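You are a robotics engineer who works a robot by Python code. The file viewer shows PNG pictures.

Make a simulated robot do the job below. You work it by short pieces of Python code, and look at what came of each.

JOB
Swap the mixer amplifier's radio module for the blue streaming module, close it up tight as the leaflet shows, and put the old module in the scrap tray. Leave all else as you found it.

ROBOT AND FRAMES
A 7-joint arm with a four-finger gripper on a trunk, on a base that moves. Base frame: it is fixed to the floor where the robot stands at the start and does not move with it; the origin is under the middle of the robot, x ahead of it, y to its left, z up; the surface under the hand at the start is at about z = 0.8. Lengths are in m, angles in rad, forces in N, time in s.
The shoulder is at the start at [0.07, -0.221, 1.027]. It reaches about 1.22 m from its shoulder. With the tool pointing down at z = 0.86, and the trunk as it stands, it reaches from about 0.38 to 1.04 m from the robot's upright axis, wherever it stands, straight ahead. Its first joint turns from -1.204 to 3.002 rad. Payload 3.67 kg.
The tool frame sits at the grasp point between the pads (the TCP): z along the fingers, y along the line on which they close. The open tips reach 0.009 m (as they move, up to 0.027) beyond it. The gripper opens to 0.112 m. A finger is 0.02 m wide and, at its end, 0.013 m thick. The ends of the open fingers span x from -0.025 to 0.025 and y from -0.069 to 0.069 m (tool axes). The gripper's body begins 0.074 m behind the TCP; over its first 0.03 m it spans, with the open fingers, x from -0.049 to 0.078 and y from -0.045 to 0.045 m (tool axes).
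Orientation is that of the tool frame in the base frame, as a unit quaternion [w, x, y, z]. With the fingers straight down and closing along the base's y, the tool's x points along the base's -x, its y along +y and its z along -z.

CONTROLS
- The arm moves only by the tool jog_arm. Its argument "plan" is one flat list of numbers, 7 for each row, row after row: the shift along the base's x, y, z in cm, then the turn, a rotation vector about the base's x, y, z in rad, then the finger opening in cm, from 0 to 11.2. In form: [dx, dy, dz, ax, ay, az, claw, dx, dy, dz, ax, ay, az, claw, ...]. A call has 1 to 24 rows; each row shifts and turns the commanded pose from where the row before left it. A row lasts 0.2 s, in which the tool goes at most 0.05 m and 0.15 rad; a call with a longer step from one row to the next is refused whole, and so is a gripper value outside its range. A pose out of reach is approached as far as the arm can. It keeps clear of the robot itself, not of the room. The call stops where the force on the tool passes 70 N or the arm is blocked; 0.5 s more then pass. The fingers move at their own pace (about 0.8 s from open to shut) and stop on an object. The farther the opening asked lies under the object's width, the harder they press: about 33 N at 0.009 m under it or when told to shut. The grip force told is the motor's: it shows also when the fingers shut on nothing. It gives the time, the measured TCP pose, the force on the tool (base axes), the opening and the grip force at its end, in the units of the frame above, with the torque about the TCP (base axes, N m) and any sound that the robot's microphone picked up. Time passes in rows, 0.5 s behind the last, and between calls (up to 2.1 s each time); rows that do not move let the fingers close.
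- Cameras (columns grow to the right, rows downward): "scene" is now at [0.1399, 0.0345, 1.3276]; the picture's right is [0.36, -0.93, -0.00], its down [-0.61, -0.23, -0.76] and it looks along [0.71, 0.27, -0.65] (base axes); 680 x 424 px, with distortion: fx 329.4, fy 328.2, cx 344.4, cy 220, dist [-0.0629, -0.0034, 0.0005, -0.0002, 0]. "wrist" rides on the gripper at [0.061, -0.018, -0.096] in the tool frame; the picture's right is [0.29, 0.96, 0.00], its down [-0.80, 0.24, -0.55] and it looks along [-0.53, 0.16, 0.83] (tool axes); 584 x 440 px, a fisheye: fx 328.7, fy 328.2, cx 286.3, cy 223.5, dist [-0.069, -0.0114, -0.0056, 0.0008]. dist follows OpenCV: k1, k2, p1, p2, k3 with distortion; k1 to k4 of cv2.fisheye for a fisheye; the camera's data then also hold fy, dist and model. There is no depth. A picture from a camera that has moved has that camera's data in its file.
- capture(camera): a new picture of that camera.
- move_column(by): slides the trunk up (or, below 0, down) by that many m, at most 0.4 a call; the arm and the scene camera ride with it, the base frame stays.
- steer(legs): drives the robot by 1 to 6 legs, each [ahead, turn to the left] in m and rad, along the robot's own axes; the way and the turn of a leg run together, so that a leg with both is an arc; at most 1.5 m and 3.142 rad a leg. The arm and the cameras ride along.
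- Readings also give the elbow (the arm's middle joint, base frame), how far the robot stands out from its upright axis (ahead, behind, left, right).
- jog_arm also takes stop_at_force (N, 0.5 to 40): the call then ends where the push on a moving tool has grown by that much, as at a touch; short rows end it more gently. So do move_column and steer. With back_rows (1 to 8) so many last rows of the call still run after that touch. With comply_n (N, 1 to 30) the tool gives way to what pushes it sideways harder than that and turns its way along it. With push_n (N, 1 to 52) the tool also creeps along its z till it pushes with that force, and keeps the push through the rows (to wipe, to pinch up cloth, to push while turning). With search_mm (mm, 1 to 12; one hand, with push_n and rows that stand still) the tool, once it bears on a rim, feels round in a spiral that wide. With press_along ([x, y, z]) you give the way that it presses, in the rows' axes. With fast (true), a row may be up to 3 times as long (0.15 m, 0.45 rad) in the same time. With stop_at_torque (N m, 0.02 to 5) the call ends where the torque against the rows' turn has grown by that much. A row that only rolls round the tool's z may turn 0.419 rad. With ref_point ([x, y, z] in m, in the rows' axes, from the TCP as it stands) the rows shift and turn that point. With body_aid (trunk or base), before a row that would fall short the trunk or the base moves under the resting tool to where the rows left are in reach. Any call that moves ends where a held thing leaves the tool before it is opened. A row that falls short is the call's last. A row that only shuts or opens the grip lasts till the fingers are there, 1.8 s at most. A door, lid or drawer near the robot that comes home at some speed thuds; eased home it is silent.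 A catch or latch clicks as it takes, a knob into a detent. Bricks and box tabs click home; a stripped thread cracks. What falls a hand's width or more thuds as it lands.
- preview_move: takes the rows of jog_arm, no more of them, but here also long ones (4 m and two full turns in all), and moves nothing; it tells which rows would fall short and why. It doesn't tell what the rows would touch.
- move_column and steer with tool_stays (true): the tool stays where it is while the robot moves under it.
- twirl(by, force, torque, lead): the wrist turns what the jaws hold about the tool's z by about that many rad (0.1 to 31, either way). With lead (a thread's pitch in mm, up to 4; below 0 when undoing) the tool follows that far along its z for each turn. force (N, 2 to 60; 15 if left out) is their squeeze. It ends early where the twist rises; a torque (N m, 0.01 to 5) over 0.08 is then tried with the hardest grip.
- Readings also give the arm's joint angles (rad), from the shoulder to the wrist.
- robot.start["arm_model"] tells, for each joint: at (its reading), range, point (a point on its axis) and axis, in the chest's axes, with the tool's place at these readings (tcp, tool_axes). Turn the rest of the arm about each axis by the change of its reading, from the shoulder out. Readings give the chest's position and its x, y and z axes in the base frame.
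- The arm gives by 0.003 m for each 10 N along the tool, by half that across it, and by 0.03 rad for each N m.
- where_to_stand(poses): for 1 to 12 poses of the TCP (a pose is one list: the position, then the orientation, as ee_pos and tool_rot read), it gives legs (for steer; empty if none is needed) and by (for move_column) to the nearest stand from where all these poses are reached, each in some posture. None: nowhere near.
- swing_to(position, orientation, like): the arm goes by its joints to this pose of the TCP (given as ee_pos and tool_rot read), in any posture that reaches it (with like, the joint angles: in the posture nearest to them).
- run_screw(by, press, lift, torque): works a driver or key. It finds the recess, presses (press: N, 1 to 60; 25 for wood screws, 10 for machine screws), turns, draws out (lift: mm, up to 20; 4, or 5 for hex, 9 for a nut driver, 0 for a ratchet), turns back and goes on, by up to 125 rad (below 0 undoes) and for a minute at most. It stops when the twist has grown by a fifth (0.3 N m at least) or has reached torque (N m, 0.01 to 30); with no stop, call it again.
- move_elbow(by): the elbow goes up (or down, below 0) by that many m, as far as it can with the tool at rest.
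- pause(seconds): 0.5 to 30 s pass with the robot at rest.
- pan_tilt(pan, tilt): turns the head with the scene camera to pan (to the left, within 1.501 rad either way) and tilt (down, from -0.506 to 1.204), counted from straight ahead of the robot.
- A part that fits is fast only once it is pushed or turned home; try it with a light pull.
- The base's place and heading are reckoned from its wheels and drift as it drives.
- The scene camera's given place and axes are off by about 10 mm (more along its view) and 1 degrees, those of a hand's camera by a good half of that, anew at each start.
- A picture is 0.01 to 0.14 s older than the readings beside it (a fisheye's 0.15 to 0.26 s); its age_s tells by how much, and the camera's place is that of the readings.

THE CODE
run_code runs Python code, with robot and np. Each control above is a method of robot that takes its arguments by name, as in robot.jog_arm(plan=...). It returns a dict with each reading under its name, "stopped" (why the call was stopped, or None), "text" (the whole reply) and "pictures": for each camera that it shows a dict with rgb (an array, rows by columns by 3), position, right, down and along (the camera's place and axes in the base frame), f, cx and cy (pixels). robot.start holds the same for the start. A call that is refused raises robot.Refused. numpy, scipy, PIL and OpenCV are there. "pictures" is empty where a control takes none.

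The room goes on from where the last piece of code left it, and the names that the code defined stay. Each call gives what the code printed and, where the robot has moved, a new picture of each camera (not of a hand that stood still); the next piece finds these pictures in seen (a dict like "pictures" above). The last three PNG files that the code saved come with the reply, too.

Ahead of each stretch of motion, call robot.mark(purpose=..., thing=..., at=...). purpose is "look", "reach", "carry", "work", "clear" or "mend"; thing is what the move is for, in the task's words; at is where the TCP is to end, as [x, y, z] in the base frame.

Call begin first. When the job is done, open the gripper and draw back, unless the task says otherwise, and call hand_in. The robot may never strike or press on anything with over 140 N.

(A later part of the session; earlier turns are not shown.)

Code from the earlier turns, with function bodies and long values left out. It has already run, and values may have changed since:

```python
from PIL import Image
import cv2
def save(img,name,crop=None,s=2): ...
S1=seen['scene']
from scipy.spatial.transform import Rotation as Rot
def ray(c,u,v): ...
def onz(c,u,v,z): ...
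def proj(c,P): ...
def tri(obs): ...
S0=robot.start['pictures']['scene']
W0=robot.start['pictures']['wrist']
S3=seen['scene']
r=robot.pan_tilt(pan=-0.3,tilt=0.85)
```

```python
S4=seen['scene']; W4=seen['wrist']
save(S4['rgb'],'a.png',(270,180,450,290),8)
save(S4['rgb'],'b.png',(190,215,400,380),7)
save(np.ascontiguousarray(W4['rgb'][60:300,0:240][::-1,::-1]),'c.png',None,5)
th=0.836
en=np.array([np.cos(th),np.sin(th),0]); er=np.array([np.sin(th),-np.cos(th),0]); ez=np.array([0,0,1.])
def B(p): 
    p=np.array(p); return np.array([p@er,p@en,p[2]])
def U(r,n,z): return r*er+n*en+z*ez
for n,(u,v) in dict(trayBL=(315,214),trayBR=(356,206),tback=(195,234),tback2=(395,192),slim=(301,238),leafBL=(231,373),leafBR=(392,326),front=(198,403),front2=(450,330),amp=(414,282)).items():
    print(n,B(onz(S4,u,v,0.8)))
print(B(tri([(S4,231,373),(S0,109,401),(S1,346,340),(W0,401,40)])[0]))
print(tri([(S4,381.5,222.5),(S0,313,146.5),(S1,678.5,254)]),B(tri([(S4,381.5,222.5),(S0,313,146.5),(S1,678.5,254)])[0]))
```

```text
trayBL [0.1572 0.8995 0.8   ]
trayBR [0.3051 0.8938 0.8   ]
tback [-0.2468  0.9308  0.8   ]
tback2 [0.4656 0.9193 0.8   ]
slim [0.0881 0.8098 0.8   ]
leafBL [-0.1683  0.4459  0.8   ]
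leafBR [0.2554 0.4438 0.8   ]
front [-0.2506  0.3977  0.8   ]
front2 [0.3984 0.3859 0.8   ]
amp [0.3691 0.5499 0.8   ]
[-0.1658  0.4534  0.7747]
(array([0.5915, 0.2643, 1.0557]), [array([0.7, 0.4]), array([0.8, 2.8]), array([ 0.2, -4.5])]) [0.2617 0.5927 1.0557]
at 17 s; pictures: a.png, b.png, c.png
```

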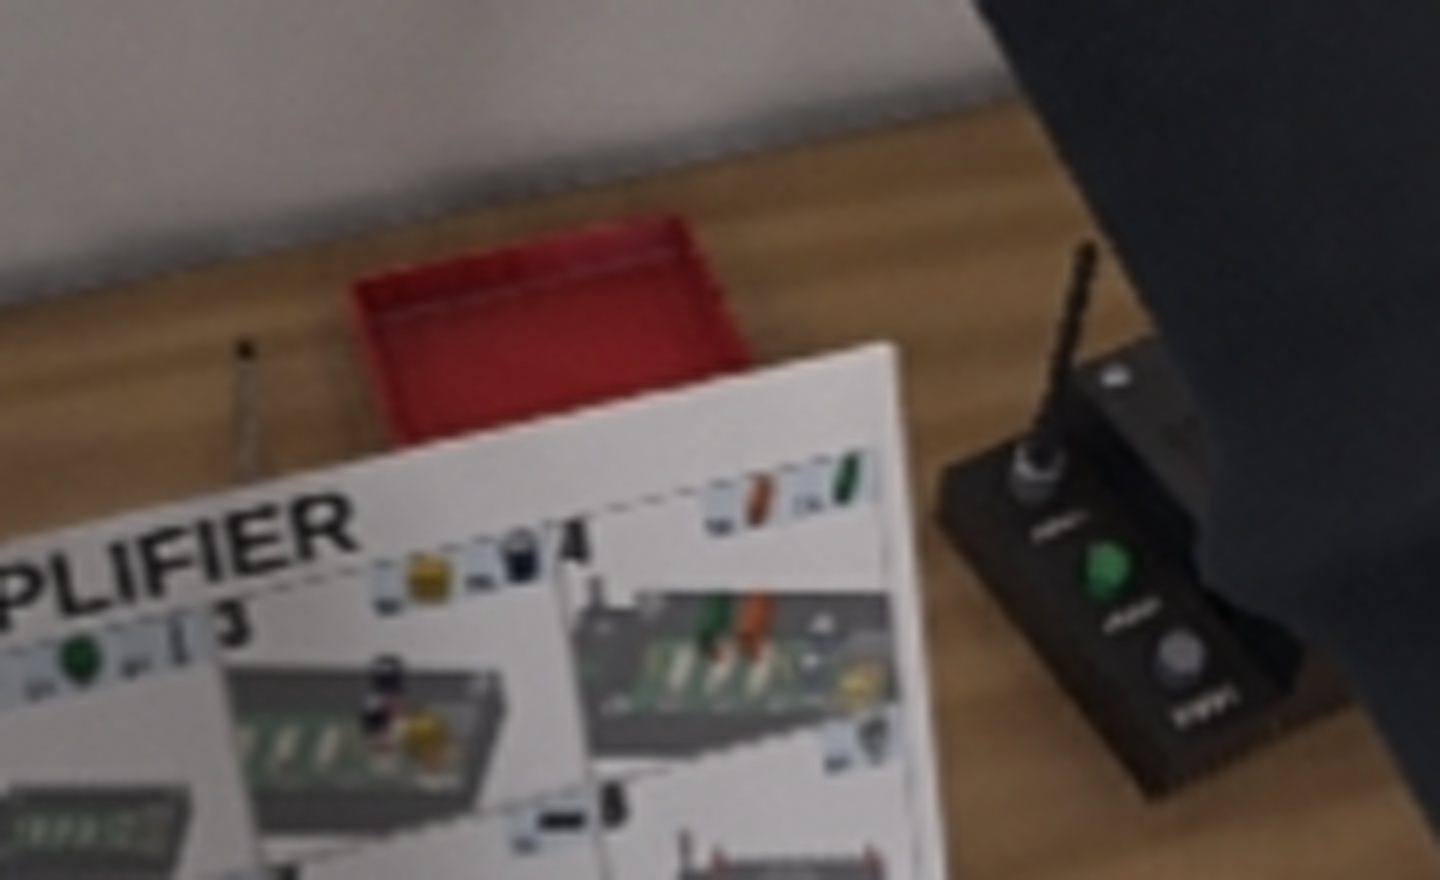

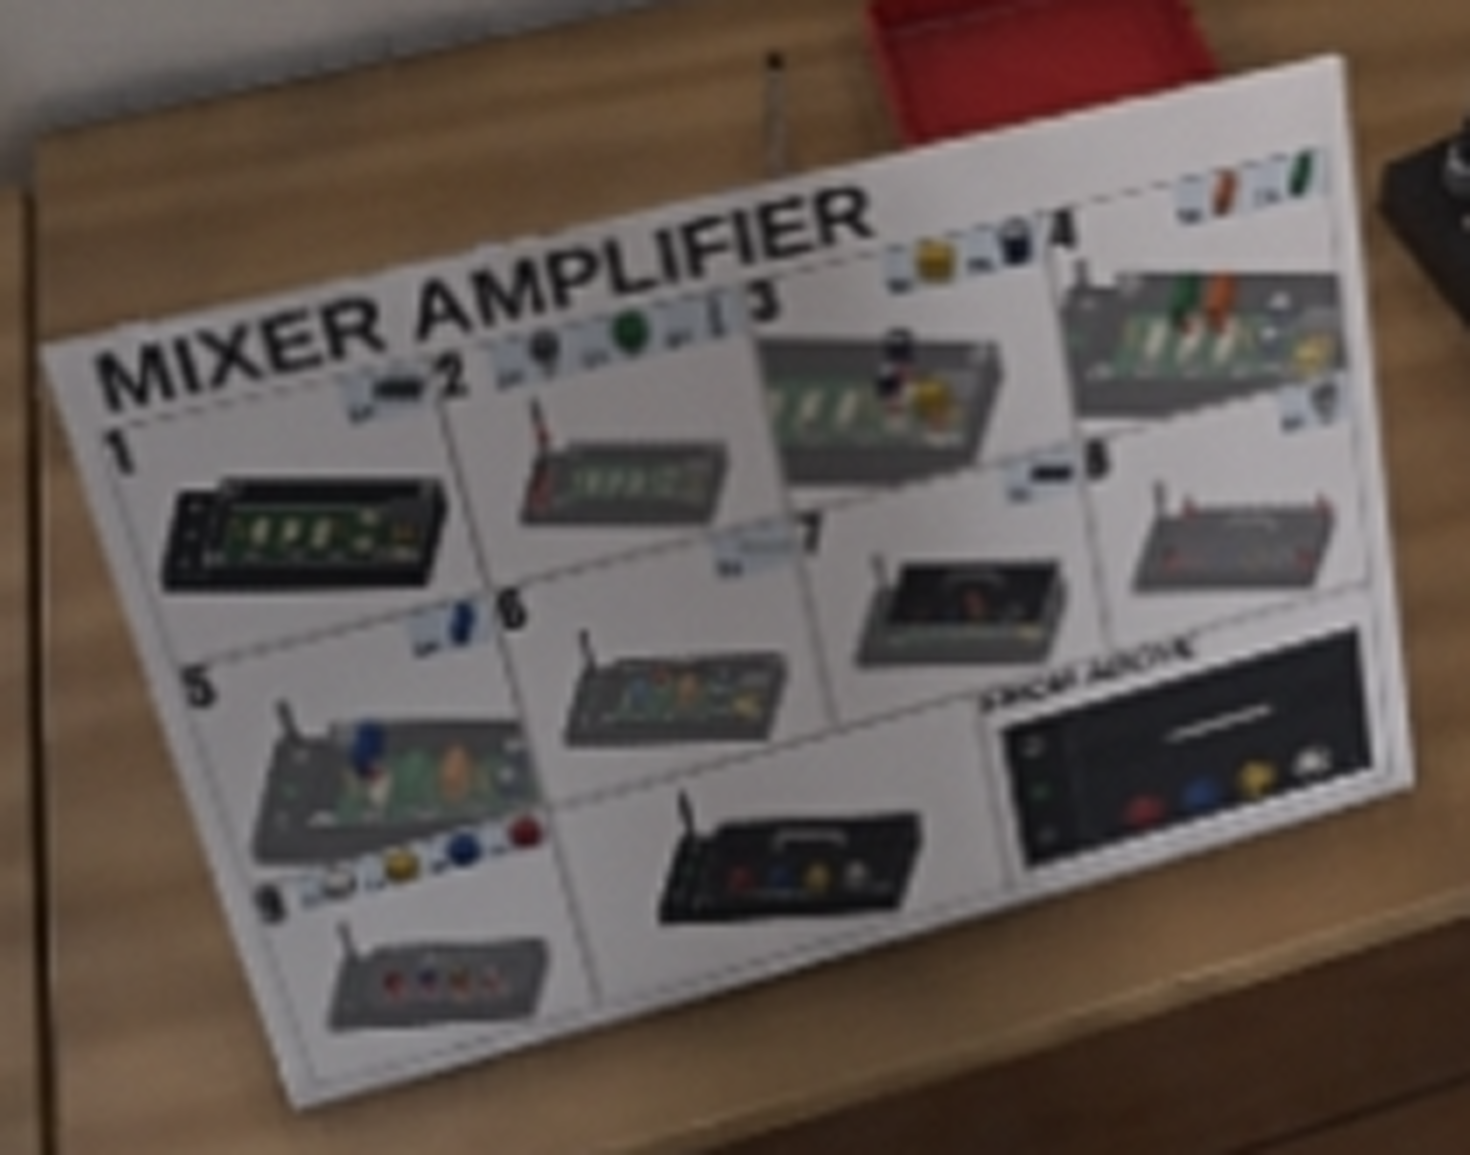

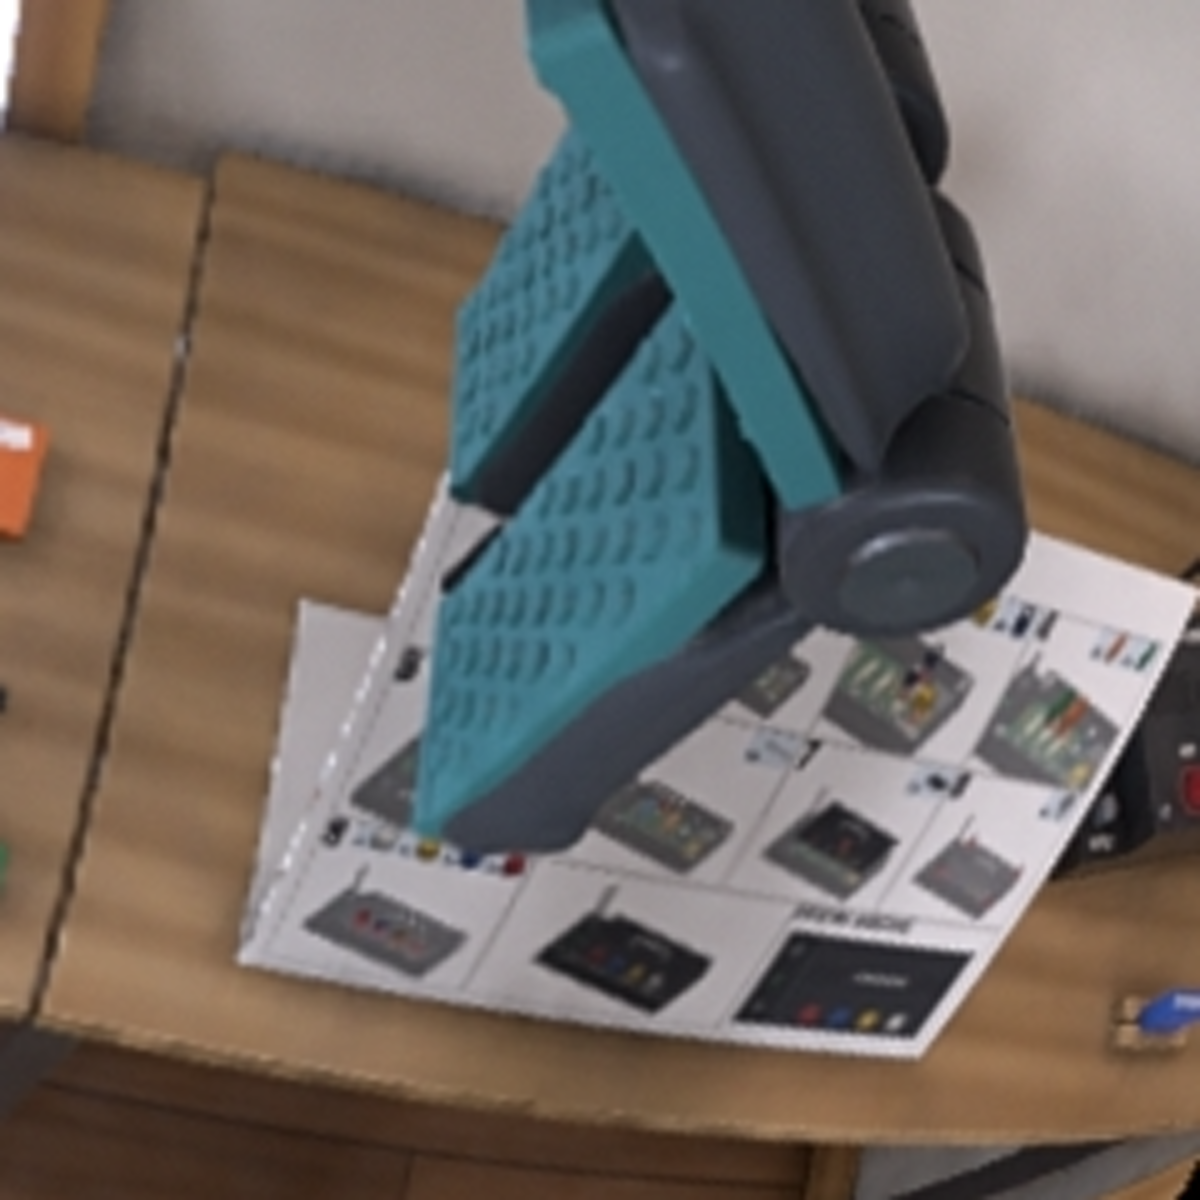

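```python
AM=robot.start['arm_model']
q0=np.array(AM['at']); PT=np.array(AM['point']); AX=np.array(AM['axis']); RG=np.array(AM['range'])
AX=AX/np.linalg.norm(AX,axis=1)[:,None]
T0=np.array(AM['tool_axes']).T
def fk(q):
    R=np.eye(3); t=np.zeros(3); pts=[]
    for i in range(7):
        pts.append(R@PT[i]+t)
        Ri=Rot.from_rotvec(AX[i]*(q[i]-q0[i])).as_matrix()
        t=t+R@(PT[i]-Ri@PT[i]); R=R@Ri
    return R@np.array(AM['tcp'])+t, R@T0, np.array(pts)
def Rdown(yaw): return Rot.from_rotvec([0,0,yaw]).as_matrix()@np.diag([-1.,1,-1])
from scipy.optimize import least_squares
def ik(p,R,chest,head,qi,rmax=0.55):
    C=Rot.from_rotvec([0,0,head]).as_matrix()
    def f(q):
        a,b,pts=fk(q)
        e=C@pts[3]+chest
        return np.r_[(C@a+chest-p)*100,Rot.from_matrix(C@b@R.T).as_rotvec()*30,(q-qi)*0.02,max(0,e@er-rmax)*10]
    s=least_squares(f,np.clip(qi,RG[:,0]+.051,RG[:,1]-.051),bounds=(RG[:,0]+.05,RG[:,1]-.05))
    a,b,pts=fk(s.x)
    return s.x,np.linalg.norm(C@a+chest-p),B(C@pts[3]+chest)
chest=U(0.023,0.076,1.15)
for nm,p,yaw in [('redknob',U(.45,.61,.87),-.55),('white',U(.6,.64,.87),-.55),('front',U(.33,.45,.81),-.55),('screwBR',U(.62,.79,1.05),0),('screwFL',U(.41,.58,1.05),0),('driver',U(.08,.75,.95),0),('tray',U(.22,.82,.85),0),('module',U(.45,.68,.85),1.02),('blue',U(.5,.46,.83),-.7),('lidleft',U(-.1,.8,.85),-.55)]:
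    for rm in (0.9,0.55):
        print(nm,rm,*ik(p,Rdown(yaw),chest,0.25,q0,rm))
```

```text
redknob 0.9 [ 1.7041  0.6249  1.2884  1.9186  1.6045  1.3427 -1.067 ] 9.197008639638912e-08 [0.7191 0.2256 1.1988]
redknob 0.55 [ 1.013   0.535   2.149   1.9183  1.1865  1.9571 -1.175 ] 0.0006789047930294678 [0.6682 0.2158 0.922 ]
white 0.9 [ 1.6838  0.7044  1.2981  1.6773  1.6369  1.3642 -1.3873] 8.222036126052602e-08 [0.7353 0.1882 1.1876]
white 0.55 [ 0.9949  0.573   2.2923  1.6772  1.1002  1.9571 -1.5083] 0.0007533868455981938 [0.6787 0.1953 0.9243]
front 0.9 [ 1.6091  0.6618  1.2359  2.3337  1.3741  1.3262 -0.6506] 1.6244277002943281e-07 [0.7284 0.2097 1.1547]
front 0.55 [ 2.228   0.1963  0.5643  2.3336  1.5996  0.5519 -0.5719] 2.9860701201140155e-07 [0.55   0.3209 1.4397]
screwBR 0.9 [ 1.78    0.4237  1.4439  1.1801  1.7622  1.607  -2.1439] 1.83766347213151e-07 [0.6618 0.3111 1.2472]
screwBR 0.55 [ 2.1817  0.179   0.5761  1.1801  2.5325  1.1933 -2.4133] 2.9305047678603654e-07 [0.55   0.3377 1.4206]
screwFL 0.9 [ 1.8317  0.6429  1.5129  1.9975  1.8017  1.575  -1.5426] 9.556290246252027e-08 [0.7159 0.2086 1.2611]
screwFL 0.55 [ 2.4917  0.3366  0.6937  1.9976  2.332   0.9503 -1.8882] 2.3244249557198598e-07 [0.55   0.1989 1.5301]
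driver 0.9 [ 1.7805 -0.0701  1.3996  1.5777  1.7824  1.3874 -1.2814] 6.579688006745452e-08 [0.4658 0.4735 1.2515]
driver 0.55 [ 1.7805 -0.0701  1.3996  1.5777  1.7824  1.3874 -1.2814] 6.579688006745452e-08 [0.4658 0.4735 1.2515]
tray 0.9 [ 1.6501  0.0268  1.3082  1.3994  1.6968  1.3291 -1.5448] 1.0725243252071847e-07 [0.5158 0.4567 1.182 ]
tray 0.55 [ 1.6501  0.0268  1.3082  1.3994  1.6968  1.3291 -1.5448] 1.0729685645344533e-07 [0.5158 0.4567 1.182 ]
module 0.9 [ 1.6585  0.5122  1.302   1.7353  1.6109  1.3361 -2.7035] 1.6102772644749972e-07 [0.6926 0.2791 1.1817]
module 0.55 [ 2.1484  0.1671  0.5805  1.7353  2.2415  0.7525 -2.9493] 3.5707556678901757e-07 [0.55   0.349  1.4064]
blue 0.9 [ 1.6519  0.9316  1.2536  2.1893  1.4628  1.3378 -0.9289] 1.4429975790295206e-07 [0.7635 0.0739 1.1662]
blue 0.55 [ 2.3694  0.2345  0.23    2.1893  2.1186  0.3857 -1.1973] 2.479079815161796e-07 [0.55   0.2658 1.4891]
lidleft 0.9 [ 1.4029 -0.3514  1.5707  1.3024  1.4002  1.5376 -0.6889] 0.0192150679168345 [0.3277 0.5204 1.0707]
lidleft 0.55 [ 1.4029 -0.3514  1.5707  1.3024  1.4002  1.5376 -0.6889] 0.0192150679168345 [0.3277 0.5204 1.0707]
at 17 s; pictures: none, as the robot has not moved
```

```python
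LAST={}
def qR(q): return Rot.from_quat([q[1],q[2],q[3],q[0]]).as_matrix()
def Rq(R):
    x,y,z,w=Rot.from_matrix(R).as_quat(); return [w,x,y,z]
def rep(r,full=False):
    global LAST
    LAST=r
    R=qR(r['tool_rot']); yaw=np.arctan2(-R[1,0],-R[0,0])
    print('stop',r['stopped'],'| p',np.array(r['ee_pos']),'B',B(r['ee_pos']),'yaw %.3f'%yaw,'z-axis',R[:,2],'F',r['wrist_force'],'T',r['torque'],'open',r['opening'],'grip',r['grasp_force'],'elbowB',B(r['elbow']),'q',r['joint angles'],'chest',r['chest position'])
    extra=[l for l in r['text'].split('\n') if l.split(':')[0] not in ('clock','ee_pos','tool_rot','wrist_force','torque','opening','grasp_force','joint angles','elbow','trunk travel left (down, up)','robot x, y, heading','stands out','chest position','chest axes','head pan, tilt')]
    if extra: print('   ',extra)
    return r
robot.mark(purpose="reach", thing="mixer amplifier", at=[0.28,0.43,1.21])
rep(robot.steer(legs=[[0.08,-0.586]]))
rep(robot.move_column(by=-0.2))
r=rep(robot.pan_tilt(pan=-0.02,tilt=0.72))
print(r['text'])
```

```text
stop None | p [0.2764 0.4296 1.4067] B [-0.0829  0.5041  1.4067] yaw 0.257 z-axis [ 0.  0. -1.] F [-1.1, 0.1, -0.7] T [0.0, 0.04, -0.01] open 0.1118 grip 0.1 elbowB [0.3964 0.4407 1.6149] q [2.087, -0.145, 1.819, 1.876, 2.105, 1.562, -1.058] chest [0.0689, 0.0416, 1.355]
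stop None | p [0.2767 0.4295 1.2071] B [-0.0826  0.5042  1.2071] yaw 0.257 z-axis [ 0.  0. -1.] F [0.4, -0.5, 0.4] T [0.01, 0.01, 0.0] open 0.1118 grip 0.0 elbowB [0.3946 0.4414 1.4161] q [2.086, -0.145, 1.819, 1.876, 2.105, 1.56, -1.058] chest [0.0671, 0.041, 1.1551]
stop None | p [0.2768 0.4295 1.2068] B [-0.0826  0.5043  1.2068] yaw 0.257 z-axis [ 0.  0. -1.] F [0.8, 0.0, -1.5] T [-0.01, 0.0, 0.01] open 0.1118 grip 0.1 elbowB [0.3946 0.4414 1.4161] q [2.086, -0.145, 1.819, 1.878, 2.103, 1.56, -1.056] chest [0.0672, 0.041, 1.1551]
clock: 23.0
ee_pos: [0.2768, 0.4295, 1.2068]
tool_rot: [0.0, -0.128, 0.992, 0.0]
wrist_force: [0.8, 0.0, -1.5]
torque: [-0.01, 0.0, 0.01]
opening: 0.1118
grasp_force: 0.1
joint angles: [2.086, -0.145, 1.819, 1.878, 2.103, 1.56, -1.056]
elbow: [0.5887, 0.063, 1.4161]
trunk travel left (down, up): [-0.603, 0.237]
robot x, y, heading: [0.0687, 0.0442, 0.254]
stands out: [0.606, 0.28, 0.401, 0.3]
chest position: [0.0672, 0.041, 1.1551]
chest axes: [[0.9676, 0.2524, -0.0001], [-0.2524, 0.9676, 0.0], [0.0001, 0.0, 1.0]]
head pan, tilt: [-0.021, 0.721]
at 23 s; pictures: scene, wrist
```

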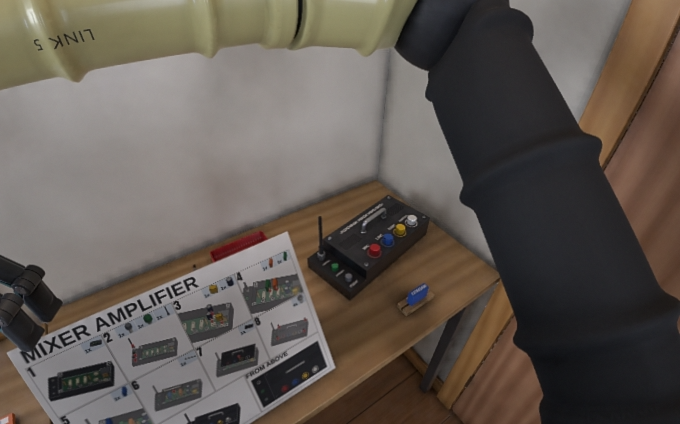

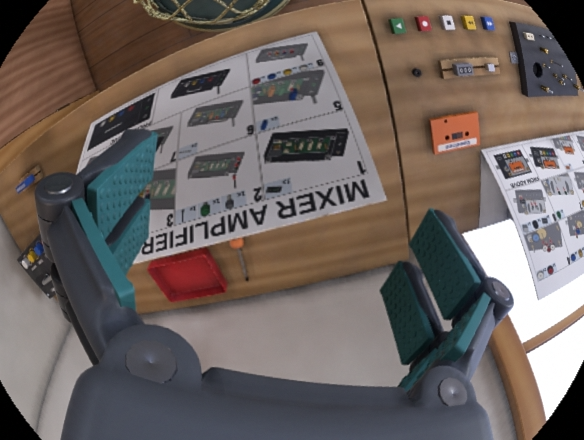

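```python
S5=seen['scene']; W5=seen['wrist']
def grid(c,name,crop,s,pts=None,step=10,gain=1.0):
    x0,y0,x1,y1=crop
    img=c['rgb'] if isinstance(c,dict) else c
    im=img[y0:y1,x0:x1].astype(np.float32)
    if gain!=1.0: im=255*(im/255)**(1/gain)
    im=cv2.resize(im,None,fx=s,fy=s,interpolation=cv2.INTER_CUBIC).clip(0,255).astype(np.uint8).copy()
    for x in range((x0//step+1)*step,x1,step):
        X=int((x-x0+.5)*s); cv2.line(im,(X,0),(X,8),(255,255,0),1); cv2.putText(im,str(x),(X-14,22),0,0.45,(255,255,0),1)
    for y in range((y0//step+1)*step,y1,step):
        Y=int((y-y0+.5)*s); cv2.line(im,(0,Y),(8,Y),(255,255,0),1); cv2.putText(im,str(y),(10,Y+4),0,0.45,(255,255,0),1)
    if pts is not None:
        for u,v in pts:
            if np.isfinite(u) and abs(u)<5000 and abs(v)<5000:
                cv2.circle(im,(int((u-x0+.5)*s),int((v-y0+.5)*s)),2,(0,255,0),-1)
    Image.fromarray(im).save(name)
grid(W5,'a.png',(130,210,290,320),8)
grid(S5,'b.png',(295,175,455,325),8,gain=1.4)
grid(S0,'c.png',(325,140,475,275),8,gain=1.4)
X,e=tri([(S4,300.3,223.2),(W5,246.3,279.5),(S5,194.5,267)]);print(B(X),e)
```

```text
[0.0965 0.8353 0.8435] [array([ 0.2, -0.2]), array([ 0.1, -1.1]), array([-0.3, -0.6])]
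at 23 s; pictures: a.png, b.png, c.png
```

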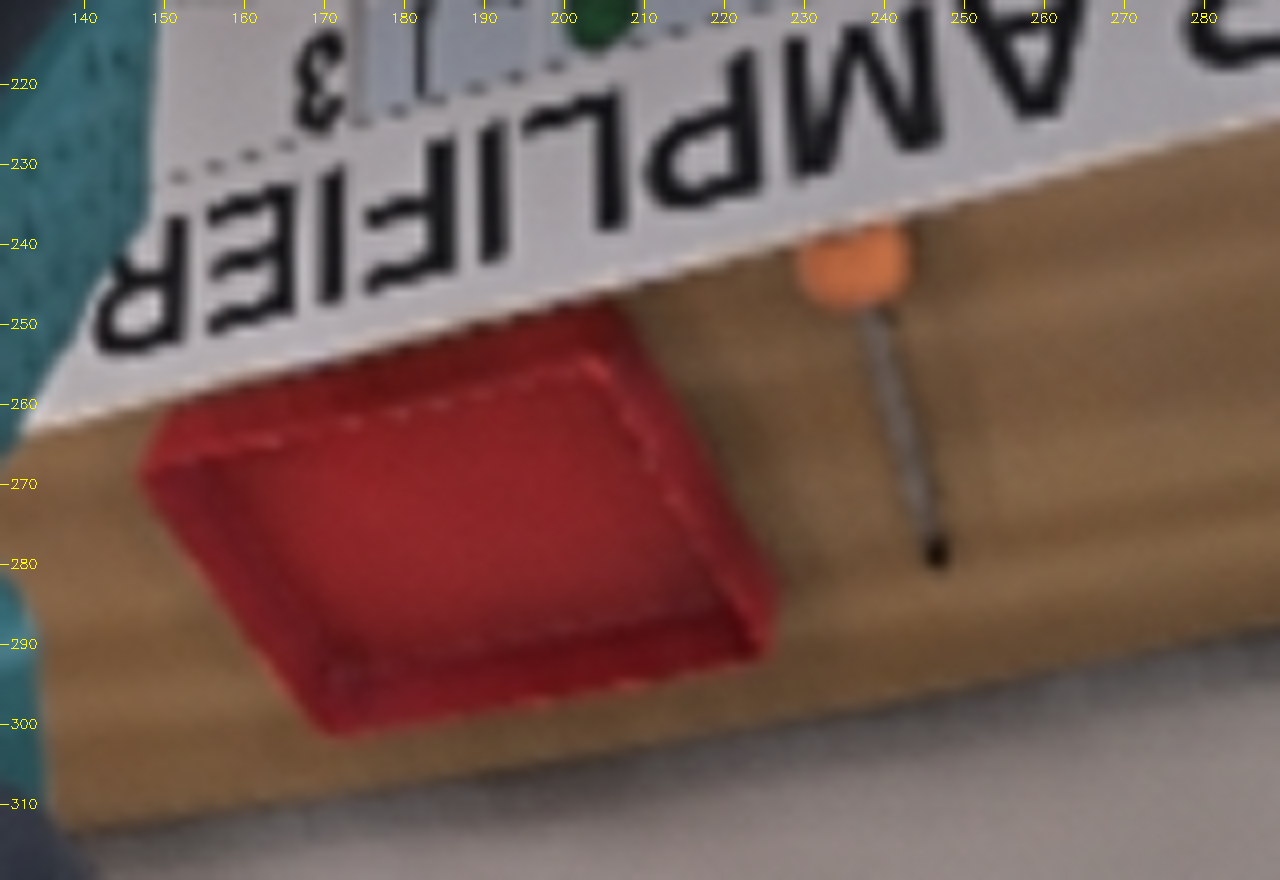

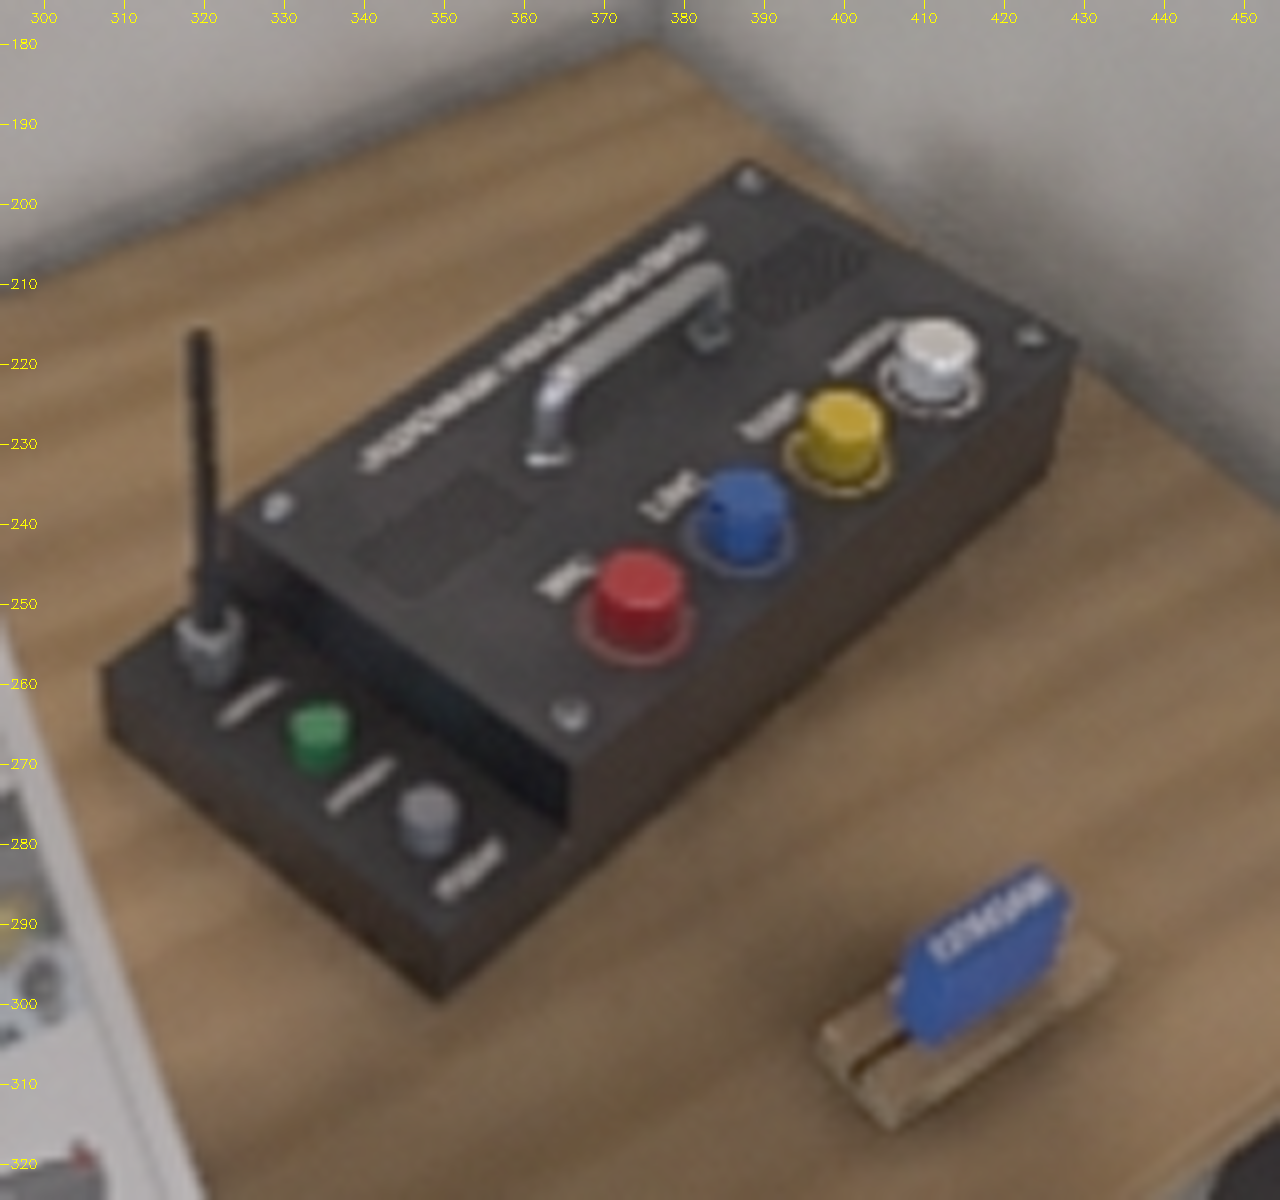

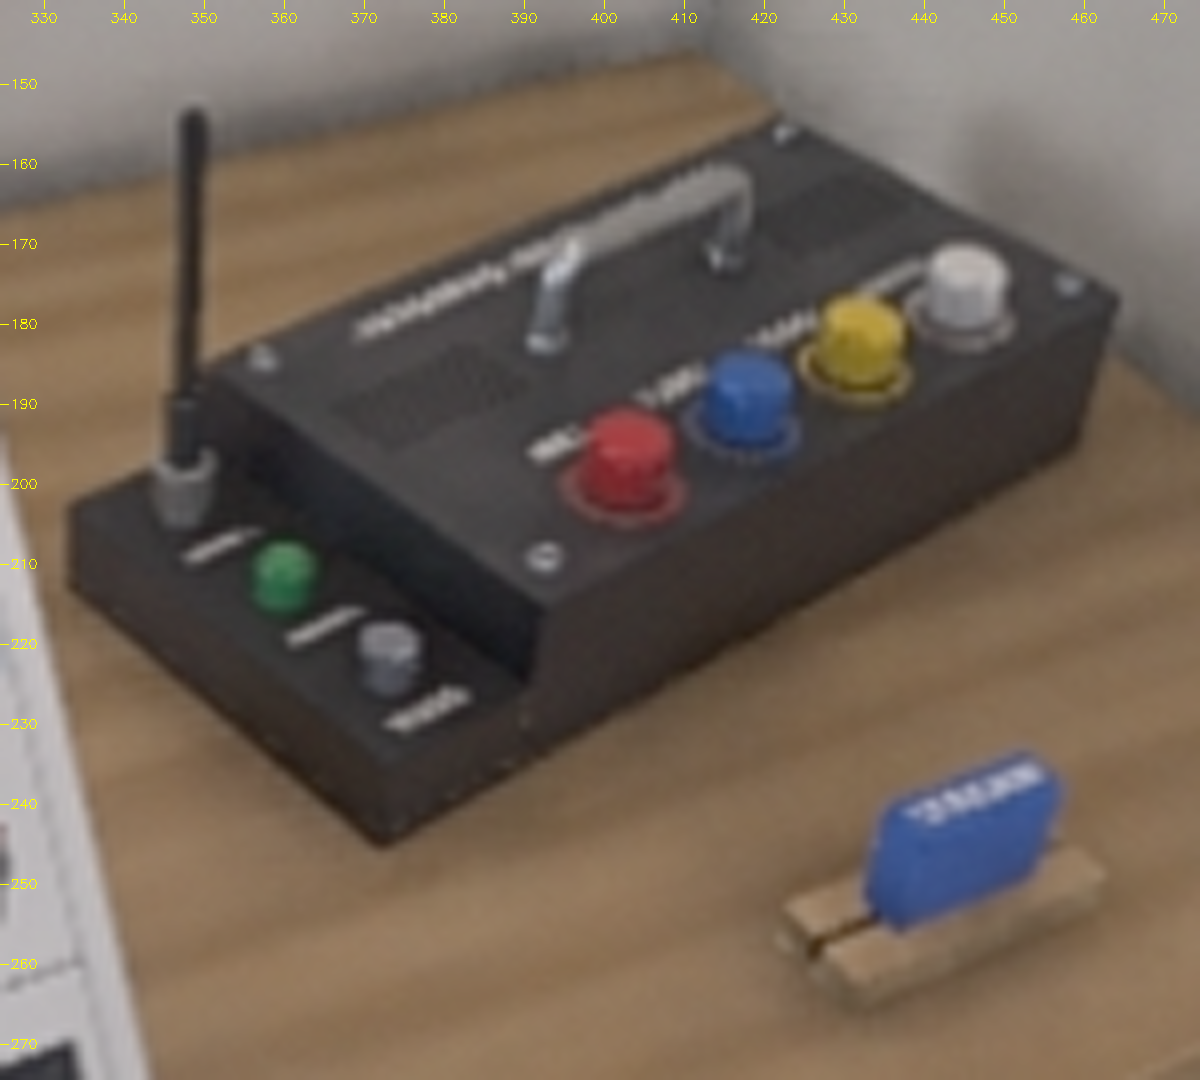

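```python
OPEN=[11.2]
HIST=[]
def cur(): return np.array(LAST['ee_pos']),qR(LAST['tool_rot'])
def rows(wps,vmax=0.04,wmax=0.13,start=None):
    # wps: list of (pos,R,open_cm[,vmax])
    p,R=cur() if start is None else start
    o=OPEN[0]; plan=[]
    for w in wps:
        p1=np.array(w[0],float) if w[0] is not None else p; R1=w[1] if w[1] is not None else R; o1=w[2] if w[2] is not None else o
        v=w[3] if len(w)>3 else vmax
        rv=Rot.from_matrix(R1@R.T).as_rotvec()
        n=max(1,int(np.ceil(max(np.linalg.norm(p1-p)/v,np.linalg.norm(rv)/wmax)-1e-9)))
        for i in range(n): plan.append([*((p1-p)/n*100),*(rv/n),o1])
        p,R,o=p1,R1,o1
    return plan
def run(plan,**kw):
    r=None
    for i in range(0,len(plan),24):
        r=robot.jog_arm(plan=[float(x) for row in plan[i:i+24] for x in row],**kw)
        OPEN[0]=plan[min(i+23,len(plan)-1)][6]
        rep(r)
        if r['stopped']: break
    return r
def go(wps,vmax=0.04,wmax=0.13,**kw): return run(rows(wps,vmax,wmax),**kw)
def snap(name=None):
    w=robot.capture(camera='wrist'); s=robot.capture(camera='scene')
    c=w['pictures']['wrist']; c['p']=np.array(w['ee_pos']); c['R']=qR(w['tool_rot']); c['open']=w['opening']
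    HIST.append((c,s['pictures']['scene']))
    print('snap',len(HIST)-1)
    return c,s['pictures']['scene']
robot.mark(purpose="reach", thing="red knob of the mixer amplifier", at=[0.77,0.11,0.89])
go([(U(0.04,0.70,1.15),Rdown(0.1),11.2)])
W6,S6=snap()
grid(W6,'a.png',(100,40,400,280),4,step=20)
```

```text
stop None | p [0.5    0.4918 1.1492] B [0.0413 0.7001 1.1492] yaw 0.096 z-axis [-0.0058 -0.0043 -1.    ] F [0.7, 0.6, -0.3] T [0.0, 0.02, -0.02] open 0.1118 grip 0.0 elbowB [0.4502 0.4514 1.348 ] q [1.951, -0.063, 1.625, 1.599, 1.957, 1.59, -1.307] chest [0.067, 0.0408, 1.1551]
    ["joints allow a turn about the tool's z of: [4.363, -1.745]"]
Traceback (most recent call last):
  File "code13", line 34, in <module>
    W6,S6=snap()
          ~~~~^^
  File "code13", line 28, in snap
    c=w['pictures']['wrist']; c['p']=np.array(w['ee_pos']); c['R']=qR(w['tool_rot']); c['open']=w['opening']
                                              ~^^^^^^^^^^
KeyError: 'ee_pos'
at 25 s; pictures: scene, wrist
```

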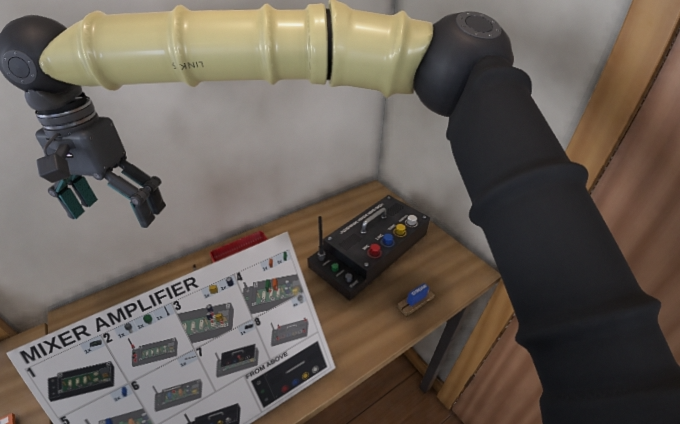

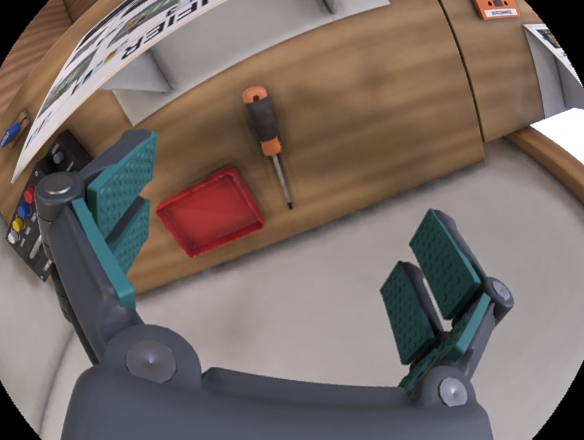

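```python
w=robot.capture(camera='wrist'); print(w.keys(), w['text'])
def snap():
    w=robot.capture(camera='wrist'); s=robot.capture(camera='scene')
    c=w['pictures']['wrist']; c['p']=np.array(LAST['ee_pos']); c['R']=qR(LAST['tool_rot']); c['open']=LAST['opening']
    HIST.append((c,s['pictures']['scene']))
    print('snap',len(HIST)-1)
    return c,s['pictures']['scene']
W6,S6=snap()
print(W6['position'],W6['R'].T@(W6['position']-W6['p']),W6['R'].T@W6['right'],W6['R'].T@W6['down'],W6['R'].T@W6['along'])
grid(W6,'a.png',(210,70,330,220),8,step=10)
grid(W6,'b.png',(80,0,400,280),4,step=20)
```

```text
dict_keys(['stopped', 'text', 'taken', 'pictures']) taken
snap 0
[0.4416 0.4695 1.2462] [ 0.0609 -0.017  -0.0966] [ 0.2877  0.9578 -0.001 ] [-0.7969  0.2388 -0.555 ] [-0.5314  0.1604  0.8318]
at 25 s; pictures: a.png, b.png
```

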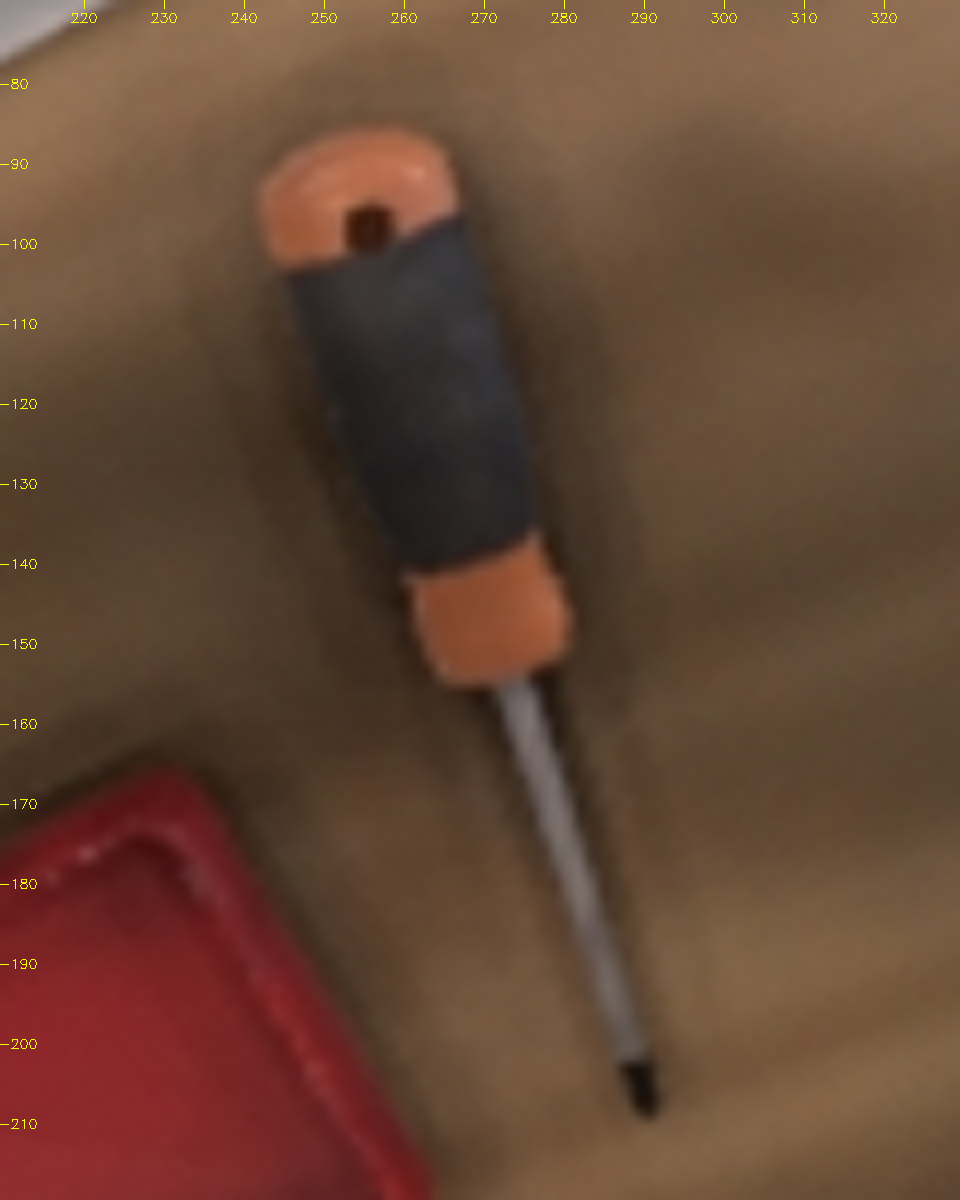

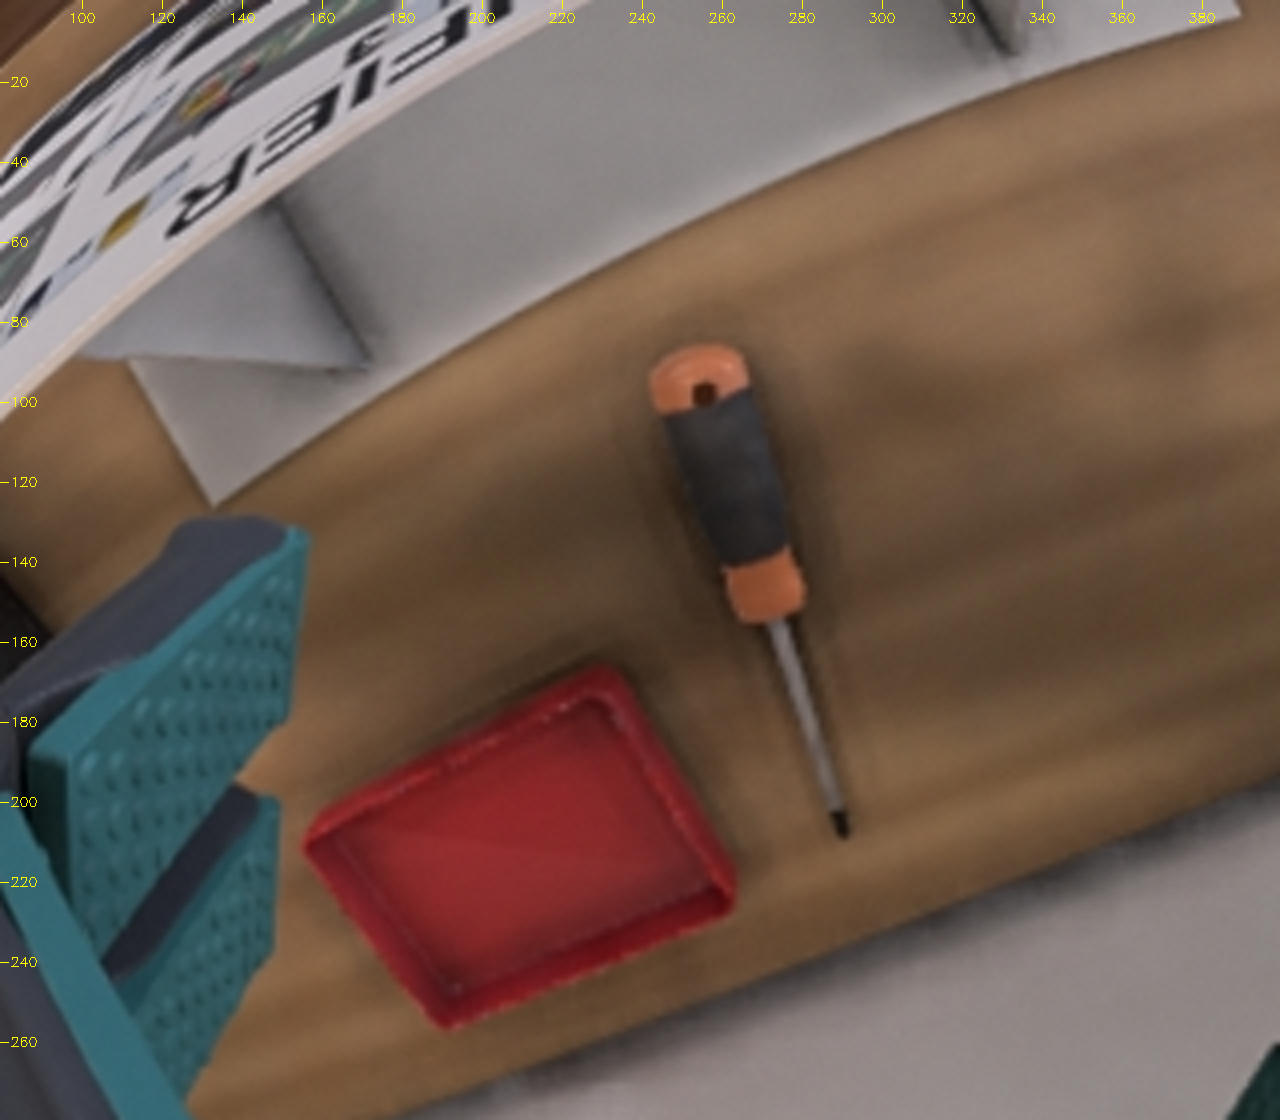

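```python
def T(nm,obs):
    X,e=tri(obs); print(nm,X,'B',B(X),e); return X
T('tip',[(W6,290.7,209.2),(W5,246.6,280.5),(S4,300.3,222.8),(S5,194.5,266.5)])
T('tipW',[(W6,290.7,209.2),(W5,246.6,280.5)])
T('neck',[(W6,273,154),(W5,238.3,247.5)])
T('trayA',[(W6,228.5,172.5),(W5,203.7,254.5)])
T('trayB',[(W6,263.3,226.5),(W5,225.5,291.5),(S4,313.5,215)])
T('trayC',[(W6,190.5,256.5),(W5,170,301.7),(S4,355,206)])
T('trayD',[(W6,155.5,212),(W5,147,269)])
for z in (0.8,0.815):
  for n,(u,v) in dict(tip=(290.7,209.2),neck=(273,154),butt=(253.5,86.5),hole=(255.5,98),standR=(132.5,126),standL=(390,3),tback=(484,158),tback2=(140,293)).items():
    print(z,n,B(onz(W6,u,v,z)))
T('scrFL',[(S0,392.7,209),(S5,365.7,263.8)])
T('scrBL',[(S0,357.3,184.2),(S5,329,237.8),(S4,409,226.5)])
T('scrBR',[(S0,422.8,155.8),(S5,388,196.8)])
T('scrFR',[(S0,458.3,175),(S5,423.4,216.3)])
T('ant',[(S0,348.6,153.5),(S5,319.3,216),(S4,405.5,210)])
T('ampFL',[(S0,372.5,245.5),(S5,349,299.8),(S4,413.8,280)])
```

```text
tip [0.6549 0.5692 0.8233] B [0.1043 0.8614 0.8233] [array([ 3.7, -9.9]), array([1.8, 0.9]), array([ 1.5, -2. ]), array([ 2.2, -2.6])]
tipW [0.701  0.5831 0.7716] B [0.1292 0.9026 0.7716] [array([0., 0.]), array([-0., -0.])]
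neck [0.6108 0.5189 0.7927] B [0.1053 0.7945 0.7927] [array([1.2, 0. ]), array([-0.9, -0.1])]
trayA [0.6619 0.4656 0.7973] B [0.179  0.7892 0.7973] [array([ 0.6, -0.1]), array([-0.5, -0. ])]
trayB [0.6944 0.5398 0.8402] B [0.1533 0.8661 0.8402] [array([ 2.5, -6.5]), array([0.8, 1.5]), array([ 2. , -1.8])]
trayC [0.802  0.4469 0.8363] B [0.2954 0.8692 0.8363] [array([ 0.5, -4.8]), array([0.6, 0.8]), array([ 0.9, -1.8])]
trayD [0.7748 0.3668 0.7996] B [0.329  0.7917 0.7996] [array([ 0.8, -0.3]), array([-0.6,  0.1])]
0.8 tip [0.1223 0.8871 0.8   ]
0.8 neck [0.1054 0.7913 0.8   ]
0.8 butt [0.0839 0.6886 0.8   ]
0.8 hole [0.0891 0.7048 0.8   ]
0.8 standR [0.2747 0.6461 0.8   ]
0.8 standL [-0.1428  0.6455  0.8   ]
0.8 tback [-0.2199  0.9337  0.8   ]
0.8 tback2 [0.5002 0.9337 0.8   ]
0.815 tip [0.1186 0.879  0.815 ]
0.815 neck [0.1022 0.7864 0.815 ]
0.815 butt [0.0815 0.6871 0.815 ]
0.815 hole [0.0866 0.7028 0.815 ]
0.815 standR [0.2659 0.646  0.815 ]
0.815 standL [-0.1375  0.6455  0.815 ]
0.815 tback [-0.212  0.924  0.815]
0.815 tback2 [0.4838 0.9239 0.815 ]
scrFL [0.7276 0.1447 0.8577] B [0.4429 0.5952 0.8577] [array([-0.9,  0. ]), array([ 0.9, -0.1])]
scrBL [0.7706 0.2454 0.8758] B [0.4072 0.6987 0.8758] [array([-0.6, -0.5]), array([1.4, 1.4]), array([-0.4, -0.9])]
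scrBR [1.0193 0.129  0.8458] B [0.6698 0.7791 0.8458] [array([-1. ,  0.1]), array([ 0.9, -0.1])]
scrFR [0.9516 0.0187 0.8455] B [0.6935 0.6519 0.8455] [array([-0.9,  0. ]), array([ 0.8, -0.1])]
ant [0.7354 0.2558 0.9759] B [0.3742 0.6828 0.9759] [array([-0.8, -0.5]), array([1.2, 1.3]), array([-0.1, -0.8])]
ampFL [0.6459 0.1649 0.81  ] B [0.3687 0.5554 0.81  ] [array([-1. , -0.4]), array([1.6, 1.8]), array([-0.2, -1.3])]
at 25 s; pictures: none, as the robot has not moved
```

```python
def chest(): return np.array(LAST['chest position']),LAST['robot x, y, heading'][2]
def ik2(p,R,qi,rmax=0.5,ch=None):
    c,h=chest() if ch is None else ch
    return ik(p,R,c,h,np.array(qi,float),rmax)
def path(qa,qb,n=8,ch=None):
    c,h=chest() if ch is None else ch
    C=Rot.from_rotvec([0,0,h]).as_matrix()
    for t in np.linspace(0,1,n):
        a,b,pts=fk(np.array(qa)*(1-t)+np.array(qb)*t)
        print('tcp',B(C@a+c),'z',B((C@b)[:,2]),'elb',B(C@pts[3]+c),'wr',B(C@pts[5]+c))
pH=U(0.46,0.62,1.14)
q,e,el=ik2(pH,Rdown(-0.55),[2.2,0.2,0.6,1.9,2.2,0.8,-1.3],0.47); print(q,e,el)
path(LAST['joint angles'],q)
```

```text
[ 2.635   0.2009  0.5077  1.807   2.666   1.012  -1.6925] 7.681339307702274e-08 [0.47   0.1956 1.5884]
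tcp [0.0407 0.699  1.1488] z [-0.0004 -0.0064 -1.    ] elb [0.4513 0.45   1.3488] wr [0.0407 0.7004 1.3703]
tcp [0.0813 0.6951 1.123 ] z [ 0.0513 -0.0469 -0.9976] elb [0.4586 0.4254 1.3905] wr [0.0699 0.7054 1.344 ]
tcp [0.1325 0.6909 1.1049] z [ 0.0825 -0.084  -0.993 ] elb [0.4644 0.3967 1.4305] wr [0.1142 0.7095 1.3249]
tcp [0.1916 0.685  1.0956] z [ 0.0924 -0.1111 -0.9895] elb [0.4687 0.3639 1.4684] wr [0.1711 0.7096 1.3148]
tcp [0.2559 0.676  1.0954] z [ 0.0829 -0.1212 -0.9892] elb [0.4714 0.3271 1.5037] wr [0.2375 0.7029 1.3145]
tcp [0.3232 0.6629 1.1036] z [ 0.0591 -0.1083 -0.9924] elb [0.4725 0.2866 1.5358] wr [0.3101 0.6869 1.3234]
tcp [0.3917 0.6445 1.119 ] z [ 0.0285 -0.0682 -0.9973] elb [0.472  0.2426 1.5642] wr [0.3853 0.6596 1.3399]
tcp [0.46 0.62 1.14] z [ 0.  0. -1.] elb [0.47   0.1956 1.5884] wr [0.4599 0.62   1.3615]
at 25 s; pictures: none, as the robot has not moved
```

```python
pH=U(0.46,0.64,1.18)
q,e,el=ik2(pH,Rdown(-0.55),[2.2,0.2,0.6,1.9,2.2,0.8,-1.3],0.50); print(q,e,el)
path(LAST['joint angles'],q)
r=rep(robot.swing_to(position=list(pH),orientation=Rq(Rdown(-0.55)),like=list(q)))
W7,S7=snap()
```

```text
[ 2.5926  0.2605  0.6225  1.7215  2.5821  1.1416 -1.6233] 6.814624000300034e-08 [0.5    0.1921 1.5731]
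tcp [0.0407 0.699  1.1488] z [-0.0004 -0.0064 -1.    ] elb [0.4513 0.45   1.3488] wr [0.0407 0.7004 1.3703]
tcp [0.0876 0.7004 1.1322] z [ 0.0499 -0.0384 -0.998 ] elb [0.4631 0.4243 1.3884] wr [0.0765 0.7089 1.3533]
tcp [0.1421 0.7004 1.1231] z [ 0.0809 -0.0671 -0.9945] elb [0.4733 0.3945 1.4264] wr [0.1241 0.7152 1.3434]
tcp [0.202  0.6977 1.1217] z [ 0.0922 -0.0879 -0.9919] elb [0.4818 0.3608 1.4622] wr [0.1815 0.7171 1.3414]
tcp [0.2653 0.691  1.1278] z [ 0.0854 -0.0955 -0.9918] elb [0.4887 0.3234 1.4952] wr [0.2464 0.7122 1.3475]
tcp [0.3304 0.6796 1.1404] z [ 0.0643 -0.0854 -0.9943] elb [0.494  0.2826 1.5251] wr [0.3161 0.6985 1.3607]
tcp [0.3956 0.6627 1.1583] z [ 0.0338 -0.054  -0.998 ] elb [0.4977 0.2387 1.5512] wr [0.3881 0.6747 1.3794]
tcp [0.46 0.64 1.18] z [ 0.  0. -1.] elb [0.5    0.1921 1.5731] wr [0.4599 0.64   1.4015]
stop None | p [0.7705 0.1658 1.1808] B [0.4605 0.6396 1.1808] yaw -0.551 z-axis [-0.0014  0.0025 -1.    ] F [0.6, -0.4, -0.4] T [-0.01, 0.01, -0.03] open 0.1118 grip 0.0 elbowB [0.5221 0.1891 1.5593] q [2.562, 0.304, 0.681, 1.723, 2.52, 1.175, -1.573] chest [0.0671, 0.0416, 1.1542]
snap 1
at 28 s; pictures: scene, wrist
```

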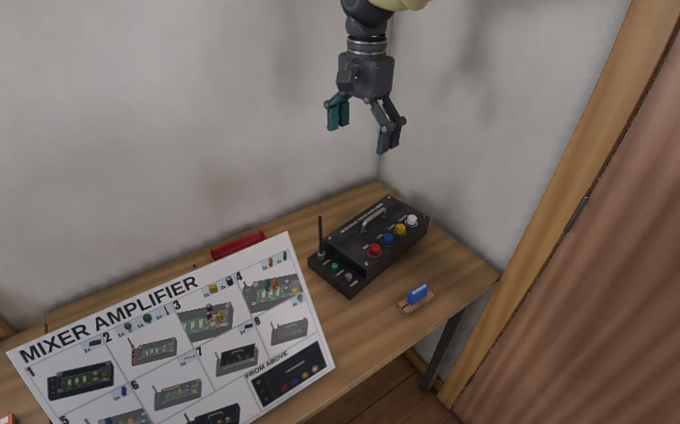

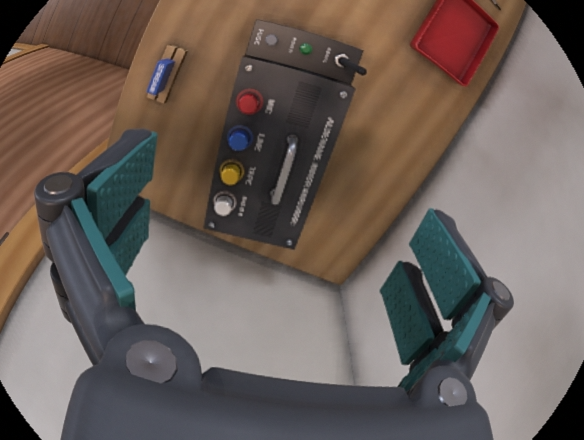

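```python
grid(W7,'a.png',(190,10,380,140),7,step=10,gain=1.3)
grid(W7,'b.png',(190,125,380,260),7,step=10,gain=1.3)
grid(W7,'c.png',(130,30,210,115),10,step=10,gain=1.3)
```

```text
at 28 s; pictures: a.png, b.png, c.png
```

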